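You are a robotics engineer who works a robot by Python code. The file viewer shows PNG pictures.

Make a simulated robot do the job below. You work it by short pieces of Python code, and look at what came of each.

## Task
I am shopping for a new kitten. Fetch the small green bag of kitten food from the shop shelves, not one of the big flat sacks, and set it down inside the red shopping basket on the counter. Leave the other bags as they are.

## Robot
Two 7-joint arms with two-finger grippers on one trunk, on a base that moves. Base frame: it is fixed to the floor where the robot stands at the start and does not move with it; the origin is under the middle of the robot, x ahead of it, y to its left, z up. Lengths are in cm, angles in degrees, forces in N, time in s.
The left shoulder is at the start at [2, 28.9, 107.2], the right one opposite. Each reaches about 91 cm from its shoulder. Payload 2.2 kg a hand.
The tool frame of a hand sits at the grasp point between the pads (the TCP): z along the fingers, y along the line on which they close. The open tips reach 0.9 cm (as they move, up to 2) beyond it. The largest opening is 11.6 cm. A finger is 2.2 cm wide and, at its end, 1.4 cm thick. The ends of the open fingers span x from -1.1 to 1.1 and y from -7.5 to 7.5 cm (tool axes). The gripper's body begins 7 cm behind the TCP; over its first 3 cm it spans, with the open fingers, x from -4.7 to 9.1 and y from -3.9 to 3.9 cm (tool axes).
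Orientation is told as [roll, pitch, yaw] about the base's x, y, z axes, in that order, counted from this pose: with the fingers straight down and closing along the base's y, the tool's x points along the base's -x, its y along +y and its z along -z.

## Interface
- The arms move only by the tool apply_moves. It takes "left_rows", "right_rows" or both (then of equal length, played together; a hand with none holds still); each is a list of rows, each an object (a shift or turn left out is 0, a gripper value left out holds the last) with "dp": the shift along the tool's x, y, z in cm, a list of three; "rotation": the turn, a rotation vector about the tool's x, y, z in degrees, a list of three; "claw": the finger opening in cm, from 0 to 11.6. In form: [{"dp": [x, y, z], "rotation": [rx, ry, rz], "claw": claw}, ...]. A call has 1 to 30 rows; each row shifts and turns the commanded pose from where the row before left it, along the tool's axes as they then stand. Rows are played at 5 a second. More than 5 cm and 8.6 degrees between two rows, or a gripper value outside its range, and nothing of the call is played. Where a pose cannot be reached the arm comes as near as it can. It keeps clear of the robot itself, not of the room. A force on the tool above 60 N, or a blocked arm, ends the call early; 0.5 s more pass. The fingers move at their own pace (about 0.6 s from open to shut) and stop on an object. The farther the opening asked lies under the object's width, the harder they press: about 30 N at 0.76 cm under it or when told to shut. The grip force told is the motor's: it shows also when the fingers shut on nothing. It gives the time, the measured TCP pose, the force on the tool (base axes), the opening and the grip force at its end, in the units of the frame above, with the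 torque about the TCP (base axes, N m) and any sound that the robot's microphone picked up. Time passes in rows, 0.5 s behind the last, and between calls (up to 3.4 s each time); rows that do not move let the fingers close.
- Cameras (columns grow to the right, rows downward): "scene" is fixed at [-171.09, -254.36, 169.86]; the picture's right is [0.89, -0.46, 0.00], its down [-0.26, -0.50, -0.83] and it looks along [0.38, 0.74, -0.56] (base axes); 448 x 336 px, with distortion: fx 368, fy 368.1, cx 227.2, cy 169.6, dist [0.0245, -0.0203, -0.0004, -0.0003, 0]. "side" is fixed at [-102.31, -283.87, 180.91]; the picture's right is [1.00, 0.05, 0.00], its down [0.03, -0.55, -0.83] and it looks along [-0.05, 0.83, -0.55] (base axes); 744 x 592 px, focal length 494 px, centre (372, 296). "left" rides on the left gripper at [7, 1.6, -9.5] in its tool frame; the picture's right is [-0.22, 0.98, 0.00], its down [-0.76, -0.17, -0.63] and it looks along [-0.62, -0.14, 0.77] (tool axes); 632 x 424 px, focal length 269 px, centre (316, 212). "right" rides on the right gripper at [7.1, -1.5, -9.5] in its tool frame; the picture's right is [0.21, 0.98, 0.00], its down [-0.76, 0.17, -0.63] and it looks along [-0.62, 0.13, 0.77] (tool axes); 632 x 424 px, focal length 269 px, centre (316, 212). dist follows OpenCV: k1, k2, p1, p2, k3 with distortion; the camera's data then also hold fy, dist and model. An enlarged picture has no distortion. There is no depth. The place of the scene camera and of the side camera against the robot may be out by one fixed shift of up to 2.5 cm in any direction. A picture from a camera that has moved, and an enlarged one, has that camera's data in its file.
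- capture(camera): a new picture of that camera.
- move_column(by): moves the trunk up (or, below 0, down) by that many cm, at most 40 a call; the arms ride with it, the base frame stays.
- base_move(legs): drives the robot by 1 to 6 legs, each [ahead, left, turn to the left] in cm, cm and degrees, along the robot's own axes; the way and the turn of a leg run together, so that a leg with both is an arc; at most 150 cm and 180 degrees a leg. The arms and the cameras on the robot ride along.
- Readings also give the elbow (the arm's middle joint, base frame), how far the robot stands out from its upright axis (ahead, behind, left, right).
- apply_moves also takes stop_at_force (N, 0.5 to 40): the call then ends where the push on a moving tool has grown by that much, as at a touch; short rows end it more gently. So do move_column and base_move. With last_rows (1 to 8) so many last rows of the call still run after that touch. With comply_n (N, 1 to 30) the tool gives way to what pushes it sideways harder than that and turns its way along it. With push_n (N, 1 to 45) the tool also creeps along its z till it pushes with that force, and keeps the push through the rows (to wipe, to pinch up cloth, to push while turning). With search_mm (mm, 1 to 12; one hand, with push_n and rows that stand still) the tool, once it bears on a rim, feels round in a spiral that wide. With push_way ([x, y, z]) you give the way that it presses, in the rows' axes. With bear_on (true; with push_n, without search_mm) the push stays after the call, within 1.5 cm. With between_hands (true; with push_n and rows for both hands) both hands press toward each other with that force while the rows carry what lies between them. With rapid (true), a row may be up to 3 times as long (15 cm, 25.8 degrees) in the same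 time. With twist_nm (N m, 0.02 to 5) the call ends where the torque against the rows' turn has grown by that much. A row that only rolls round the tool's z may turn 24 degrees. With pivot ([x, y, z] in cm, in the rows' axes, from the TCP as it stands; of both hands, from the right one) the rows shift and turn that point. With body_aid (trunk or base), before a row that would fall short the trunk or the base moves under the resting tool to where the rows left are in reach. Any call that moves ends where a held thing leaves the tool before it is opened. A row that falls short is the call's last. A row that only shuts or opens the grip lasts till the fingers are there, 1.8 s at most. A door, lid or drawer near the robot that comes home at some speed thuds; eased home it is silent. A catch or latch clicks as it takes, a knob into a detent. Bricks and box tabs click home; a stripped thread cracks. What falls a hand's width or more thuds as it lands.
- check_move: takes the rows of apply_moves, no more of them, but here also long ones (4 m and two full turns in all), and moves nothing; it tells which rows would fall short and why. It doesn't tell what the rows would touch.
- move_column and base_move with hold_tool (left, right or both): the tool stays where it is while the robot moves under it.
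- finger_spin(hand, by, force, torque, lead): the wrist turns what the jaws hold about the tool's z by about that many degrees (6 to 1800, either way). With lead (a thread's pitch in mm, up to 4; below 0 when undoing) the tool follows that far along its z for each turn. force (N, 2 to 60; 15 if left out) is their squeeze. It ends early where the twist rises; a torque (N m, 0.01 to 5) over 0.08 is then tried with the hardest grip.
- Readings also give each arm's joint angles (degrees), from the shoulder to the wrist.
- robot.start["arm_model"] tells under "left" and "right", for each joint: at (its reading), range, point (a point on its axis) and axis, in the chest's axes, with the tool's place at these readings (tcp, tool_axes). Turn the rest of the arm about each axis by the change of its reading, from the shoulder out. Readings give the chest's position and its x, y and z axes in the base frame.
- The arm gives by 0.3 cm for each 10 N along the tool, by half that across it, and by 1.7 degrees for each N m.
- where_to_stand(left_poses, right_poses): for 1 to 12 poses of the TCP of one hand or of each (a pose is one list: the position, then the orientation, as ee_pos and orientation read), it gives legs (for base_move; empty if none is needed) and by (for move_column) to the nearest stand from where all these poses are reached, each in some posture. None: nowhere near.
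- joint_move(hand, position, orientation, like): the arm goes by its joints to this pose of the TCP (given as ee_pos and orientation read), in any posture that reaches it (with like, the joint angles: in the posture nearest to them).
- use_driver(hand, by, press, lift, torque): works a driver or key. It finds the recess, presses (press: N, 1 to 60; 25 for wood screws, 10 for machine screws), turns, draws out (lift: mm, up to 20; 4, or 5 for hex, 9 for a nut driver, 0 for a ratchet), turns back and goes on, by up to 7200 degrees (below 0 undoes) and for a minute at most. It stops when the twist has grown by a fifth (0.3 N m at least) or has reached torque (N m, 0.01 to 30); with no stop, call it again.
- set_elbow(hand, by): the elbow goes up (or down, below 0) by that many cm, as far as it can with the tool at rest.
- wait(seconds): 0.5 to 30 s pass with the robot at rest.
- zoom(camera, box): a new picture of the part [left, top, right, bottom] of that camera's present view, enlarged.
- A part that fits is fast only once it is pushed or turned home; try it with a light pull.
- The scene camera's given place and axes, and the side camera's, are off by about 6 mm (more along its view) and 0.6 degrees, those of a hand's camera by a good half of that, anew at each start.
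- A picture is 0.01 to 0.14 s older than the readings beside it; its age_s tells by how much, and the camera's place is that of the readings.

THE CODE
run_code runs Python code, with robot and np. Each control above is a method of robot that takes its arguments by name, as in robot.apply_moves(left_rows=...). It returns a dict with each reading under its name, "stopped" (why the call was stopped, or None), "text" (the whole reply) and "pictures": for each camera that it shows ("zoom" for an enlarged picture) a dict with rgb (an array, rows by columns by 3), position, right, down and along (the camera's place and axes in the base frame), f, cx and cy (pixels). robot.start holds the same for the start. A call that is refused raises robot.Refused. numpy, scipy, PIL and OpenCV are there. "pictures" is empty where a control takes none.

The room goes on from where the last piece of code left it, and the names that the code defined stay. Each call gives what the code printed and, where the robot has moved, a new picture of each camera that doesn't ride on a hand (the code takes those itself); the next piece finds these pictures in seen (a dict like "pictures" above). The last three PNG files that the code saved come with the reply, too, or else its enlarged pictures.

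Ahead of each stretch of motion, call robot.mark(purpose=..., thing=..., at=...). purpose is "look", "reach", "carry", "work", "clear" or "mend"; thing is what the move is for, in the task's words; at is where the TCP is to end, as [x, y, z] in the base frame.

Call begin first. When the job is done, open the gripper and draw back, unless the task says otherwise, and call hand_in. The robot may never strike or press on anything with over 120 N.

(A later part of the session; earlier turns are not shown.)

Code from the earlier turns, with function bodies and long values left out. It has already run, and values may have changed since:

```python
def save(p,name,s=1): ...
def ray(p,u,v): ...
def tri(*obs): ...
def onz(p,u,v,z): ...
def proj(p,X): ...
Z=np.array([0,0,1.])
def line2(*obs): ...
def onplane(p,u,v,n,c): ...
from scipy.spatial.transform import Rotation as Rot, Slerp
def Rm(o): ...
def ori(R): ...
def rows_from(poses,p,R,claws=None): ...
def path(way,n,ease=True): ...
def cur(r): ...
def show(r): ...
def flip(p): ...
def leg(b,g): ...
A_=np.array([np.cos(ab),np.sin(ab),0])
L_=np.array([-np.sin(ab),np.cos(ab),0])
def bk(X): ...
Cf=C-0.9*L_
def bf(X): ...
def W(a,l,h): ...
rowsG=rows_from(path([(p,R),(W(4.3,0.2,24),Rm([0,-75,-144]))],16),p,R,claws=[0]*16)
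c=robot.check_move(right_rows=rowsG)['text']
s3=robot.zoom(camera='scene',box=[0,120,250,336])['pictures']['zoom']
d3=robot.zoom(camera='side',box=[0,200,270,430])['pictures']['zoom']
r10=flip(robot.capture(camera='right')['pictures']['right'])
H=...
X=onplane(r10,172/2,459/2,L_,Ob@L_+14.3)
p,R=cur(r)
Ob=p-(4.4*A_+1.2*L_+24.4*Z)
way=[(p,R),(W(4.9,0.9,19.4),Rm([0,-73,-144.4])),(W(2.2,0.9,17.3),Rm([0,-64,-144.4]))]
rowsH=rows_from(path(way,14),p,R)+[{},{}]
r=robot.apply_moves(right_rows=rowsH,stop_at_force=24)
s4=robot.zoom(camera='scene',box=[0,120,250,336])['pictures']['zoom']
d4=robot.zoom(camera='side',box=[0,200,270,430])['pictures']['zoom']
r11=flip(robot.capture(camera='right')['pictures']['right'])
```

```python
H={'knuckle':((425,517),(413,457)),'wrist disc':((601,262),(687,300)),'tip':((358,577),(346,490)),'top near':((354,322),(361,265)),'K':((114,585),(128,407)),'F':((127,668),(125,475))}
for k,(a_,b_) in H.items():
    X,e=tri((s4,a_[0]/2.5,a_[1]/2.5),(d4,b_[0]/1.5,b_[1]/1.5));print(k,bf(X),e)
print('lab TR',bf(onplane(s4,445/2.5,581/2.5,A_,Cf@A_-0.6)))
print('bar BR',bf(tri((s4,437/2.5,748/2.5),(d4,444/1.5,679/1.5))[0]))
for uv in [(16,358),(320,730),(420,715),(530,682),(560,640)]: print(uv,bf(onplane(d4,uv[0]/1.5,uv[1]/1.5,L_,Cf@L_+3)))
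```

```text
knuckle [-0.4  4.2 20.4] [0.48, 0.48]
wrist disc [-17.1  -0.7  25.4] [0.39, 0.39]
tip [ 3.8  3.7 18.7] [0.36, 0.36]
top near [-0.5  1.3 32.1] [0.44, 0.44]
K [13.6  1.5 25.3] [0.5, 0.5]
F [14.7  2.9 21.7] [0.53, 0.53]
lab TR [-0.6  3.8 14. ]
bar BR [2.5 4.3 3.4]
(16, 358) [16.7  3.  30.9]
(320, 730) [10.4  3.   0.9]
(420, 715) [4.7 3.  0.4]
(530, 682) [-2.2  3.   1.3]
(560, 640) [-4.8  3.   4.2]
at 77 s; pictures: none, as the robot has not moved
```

```python
p,R=cur(r)
q=p-0.7*L_-0.2*A_-1.1*Z;S=R@Rot.from_rotvec([0,3.5,0],degrees=True).as_matrix();print(ori(S))
robot.mark(purpose='carry',thing='small green bag of kitten food',at=q.tolist())
r=robot.apply_moves(right_rows=rows_from(path([(p,R),(q,S)],4),p,R));print(r['right_force'],r['right_torque'],r['right_ee_pos'])
robot.mark(purpose='clear',thing='small green bag of kitten food',at=q.tolist())
r=robot.apply_moves(right_rows=[{'claw':c} for c in (4.4,5,5.6,6.2,6.8,7.5,8.3,9.2,10.3,11.6)]+[{}]);print(r['text'])
s5=robot.zoom(camera='scene',box=[0,120,250,336])['pictures']['zoom'];save(s5,'a.png',2.5)
d5=robot.zoom(camera='side',box=[0,200,270,430])['pictures']['zoom'];save(d5,'b.png',1.5)
r12=flip(robot.capture(camera='right')['pictures']['right']);save(r12,'c.png',2)
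```

```text
[  -1.31826632  -62.90105341 -143.10100285]
[-1.4, -0.5, 2.0] [-0.63, 0.81, 0.0] [-173.16, -190.18, 108.79]
time: 82.0
left_ee_pos: [-132.42, -209.02, 98.3]
left_orientation: [0.1, 0.1, -155.7]
left_force: [0.0, -0.2, 0.4]
left_mean force: [-0.12, 0.04, 0.06]
left_torque: [-0.02, -0.02, 0.02]
left_opening: 11.43
left_grip_force: 0.1
left_joint angles: [114.1, -3.3, 44.7, 90.9, -57.9, -47.7, 71.5]
left_elbow: [-112.16, -226.24, 140.81]
right_ee_pos: [-173.19, -190.23, 108.41]
right_orientation: [-0.1, -61.1, -144.2]
right_force: [0.8, 0.9, -1.1]
right_mean force: [0.52, 0.97, 1.14]
right_torque: [-0.1, 0.09, 0.0]
right_opening: 11.46
right_grip_force: 0.2
right_joint angles: [119.5, 11.5, 2.1, 79.9, -38.4, 23.3, 18.9]
right_elbow: [-135.71, -170.21, 142.77]
right joints allow a turn about the tool's z of: [340.0, -150.0]
trunk travel left (down, up): [-42.3, 6.7]
robot x, y, heading: [-89.8, -189.13, -155.9]
stands out: [79.6, 30.8, 35.2, 42.6]
chest position: [-90.03, -189.22, 127.85]
chest axes: [[-0.9126, -0.4088, -0.005], [0.4088, -0.9126, 0.0021], [-0.0054, -0.0002, 1.0]]
at 82 s; pictures: scene, side, a.png, b.png, c.png
```

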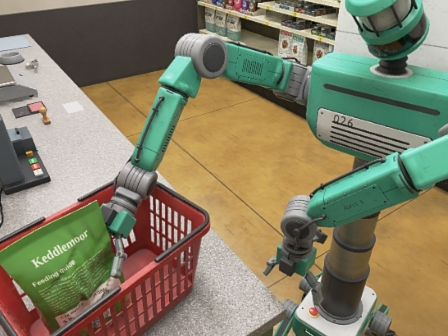

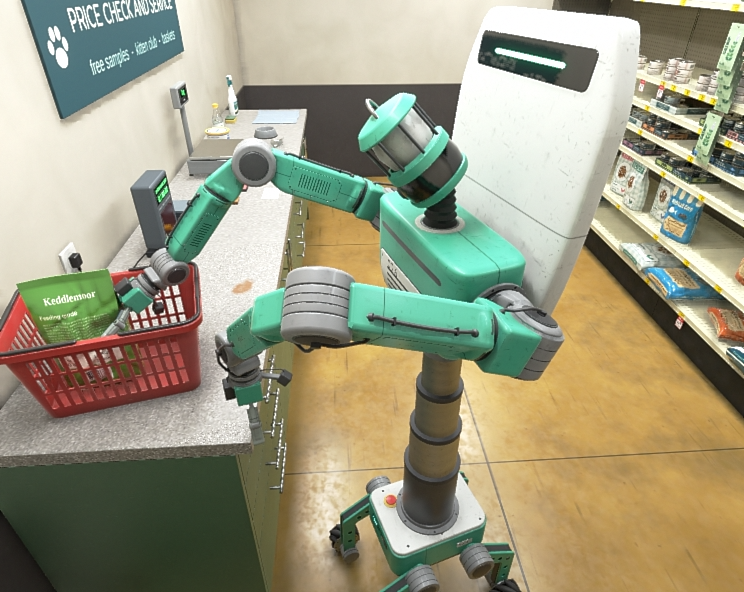

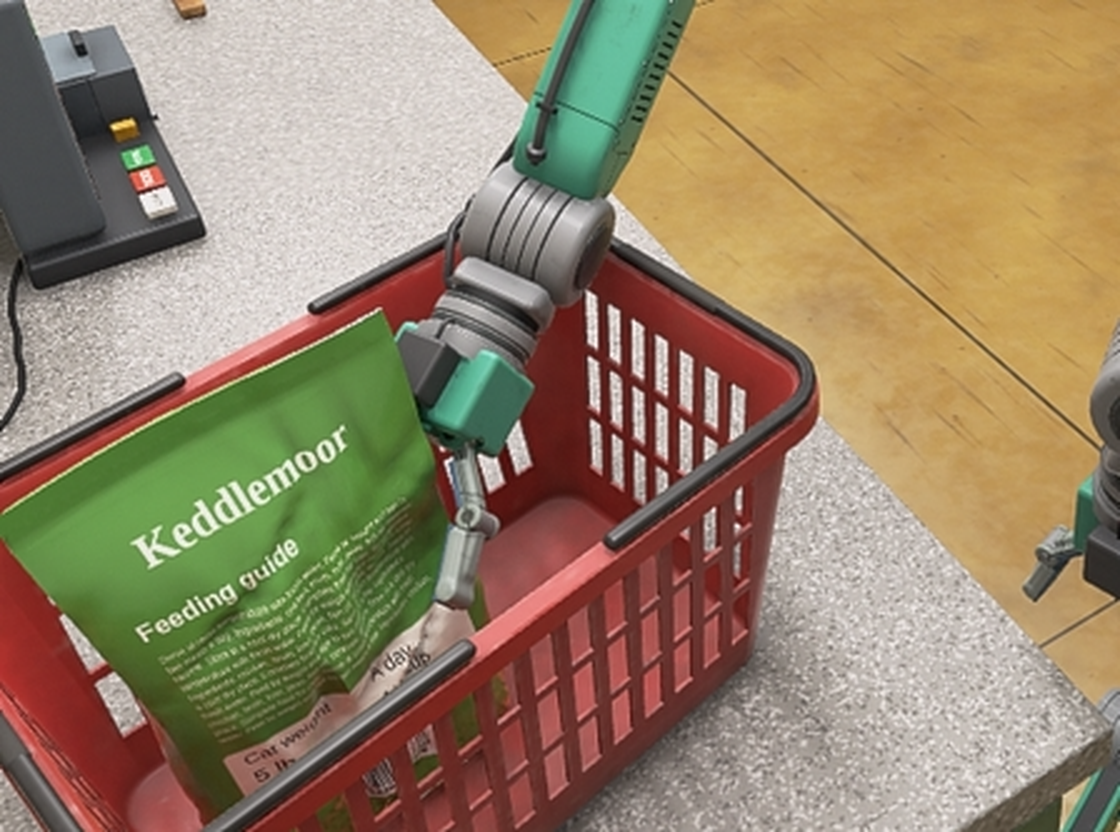

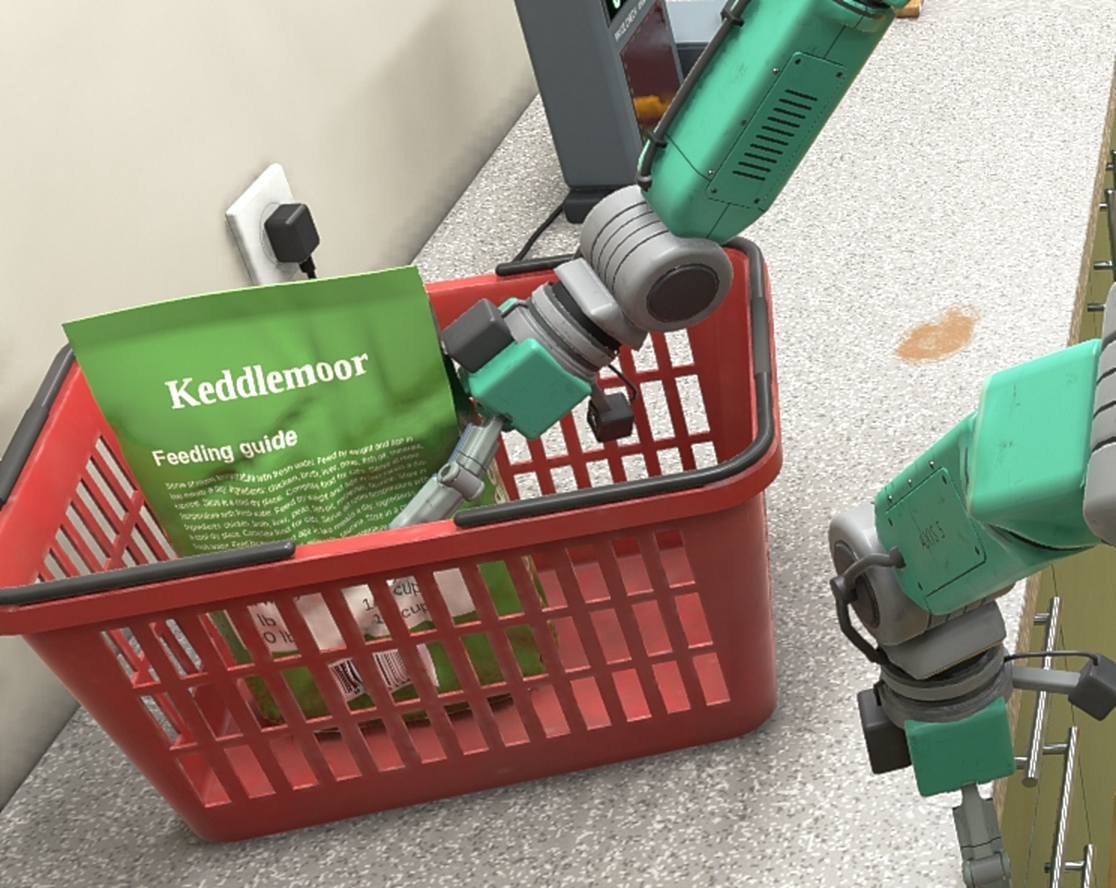

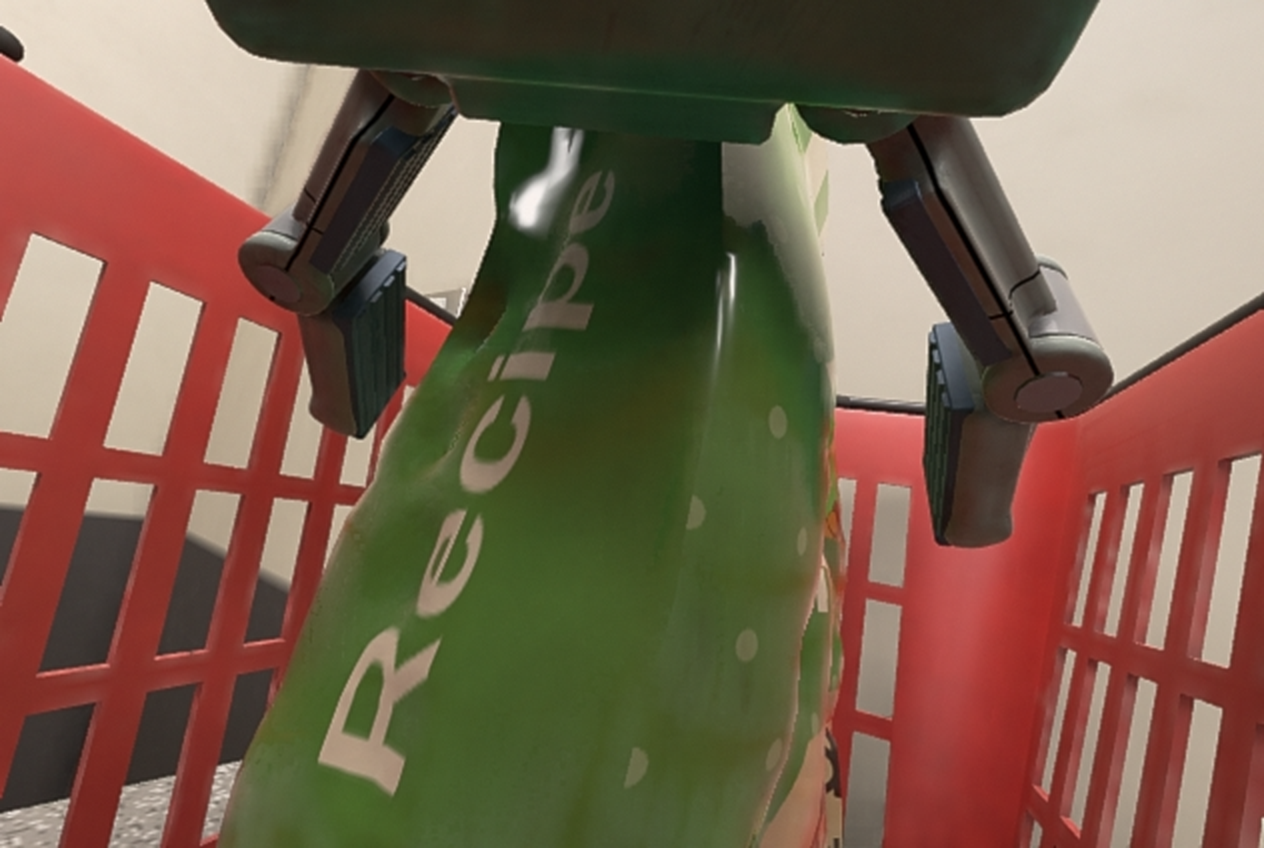

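```python
p,R=cur(r)
way=[(p,R)]+[(p-a*A_+h*Z,R) for a,h in [(1.7,1.8),(3.8,5.5),(6.8,12),(18,23)]]
rowsI=rows_from(path(way,16),p,R)
c=robot.check_move(right_rows=rowsI)['text'];print(c)
robot.mark(purpose='clear',thing='small green bag of kitten food',at=way[-1][0].tolist())
r=robot.apply_moves(right_rows=rowsI);print(r['text'])
r=robot.wait(seconds=1.5);print(r['right_force'],[l for l in r['text'].splitlines() if 'sound' in l or 'heard' in l])
save(robot.zoom(camera='side',box=[0,200,270,430])['pictures']['zoom'],'a.png',1.5)
save(robot.zoom(camera='side',box=[620,160,744,270])['pictures']['zoom'],'b.png',1.5)
```

```text
every row is in reach
time: 86.3
left_ee_pos: [-132.43, -209.03, 98.28]
left_orientation: [0.1, 0.1, -155.7]
left_force: [0.0, -0.2, 0.3]
left_torque: [-0.04, -0.02, 0.04]
left_opening: 11.43
left_grip_force: 0.1
left_joint angles: [113.9, -3.4, 44.7, 90.6, -57.9, -47.8, 71.3]
left_elbow: [-112.34, -226.34, 140.8]
right_ee_pos: [-156.62, -183.7, 131.37]
right_orientation: [-0.1, -60.8, -144.0]
right_force: [-0.9, 0.1, 0.5]
right_torque: [-0.01, 0.01, 0.01]
right_opening: 11.46
right_grip_force: 0.1
right_joint angles: [166.3, 14.1, -2.1, 117.4, -40.5, 12.7, 19.6]
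right_elbow: [-116.96, -160.02, 161.63]
right joints allow a turn about the tool's z of: [290.0, -140.0]
trunk travel left (down, up): [-42.3, 6.7]
robot x, y, heading: [-89.8, -189.12, -155.9]
stands out: [61.9, 30.9, 35.2, 44.2]
chest position: [-90.07, -189.07, 127.93]
chest axes: [[-0.9126, -0.4087, -0.0042], [0.4087, -0.9126, 0.0019], [-0.0046, 0.0, 1.0]]
[-0.2, 1.2, 0.5] []
at 88 s; pictures: scene, side, a.png, b.png
```

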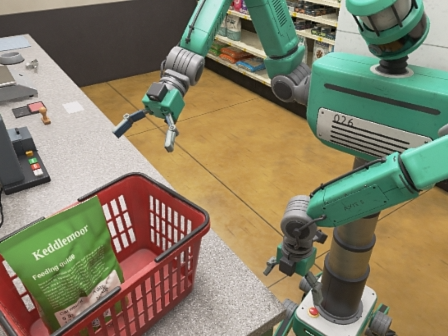

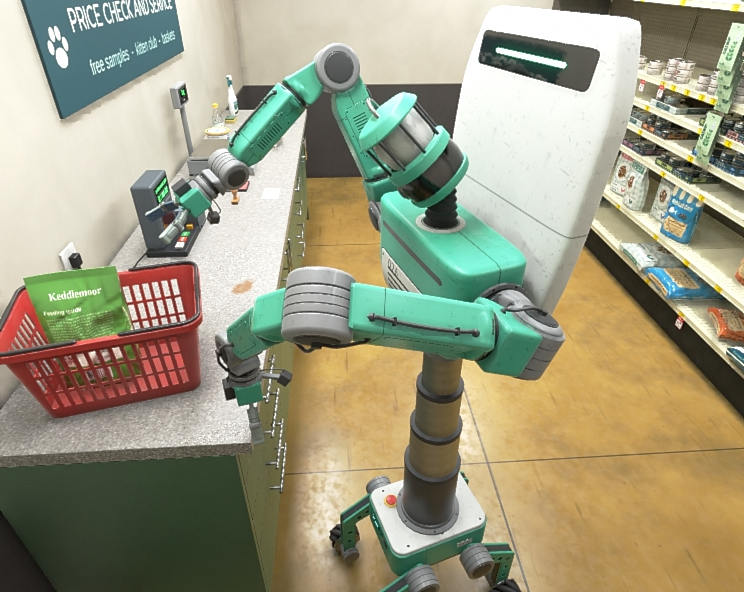

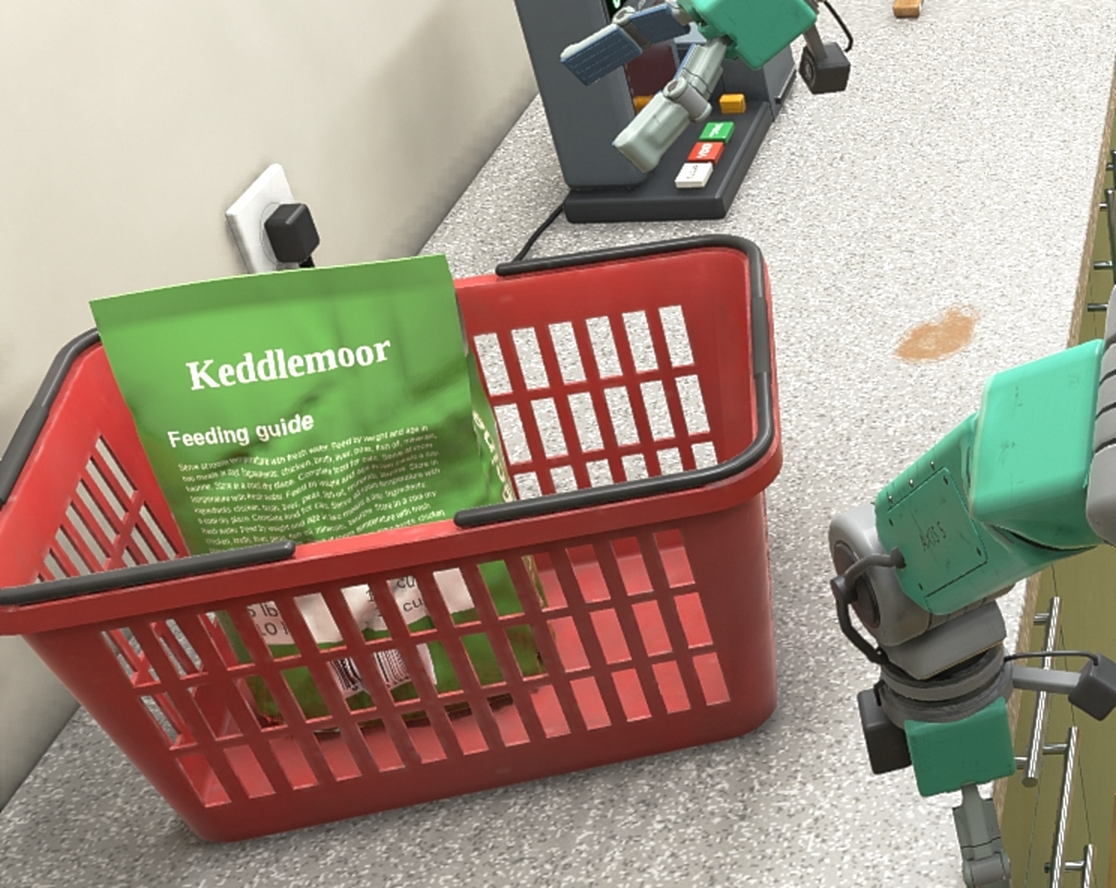

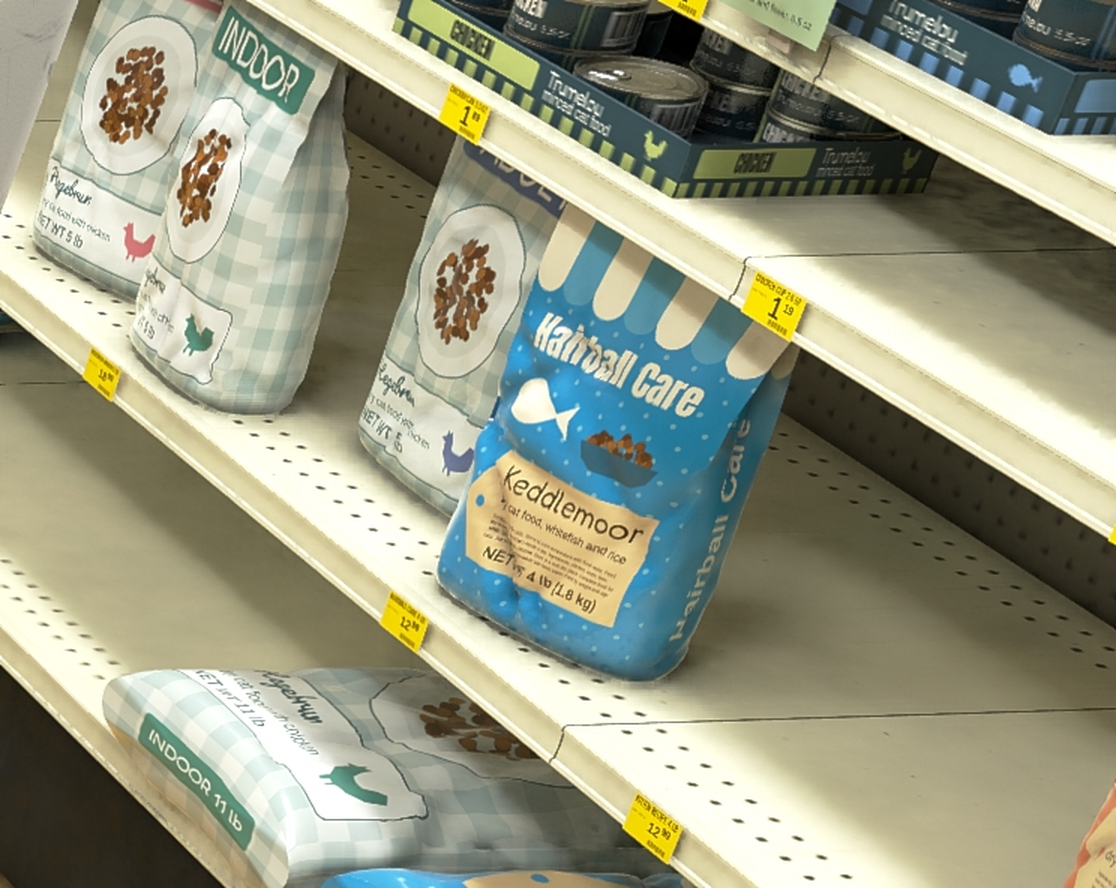

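Request:
hand_in()

```text
Handed in.
```

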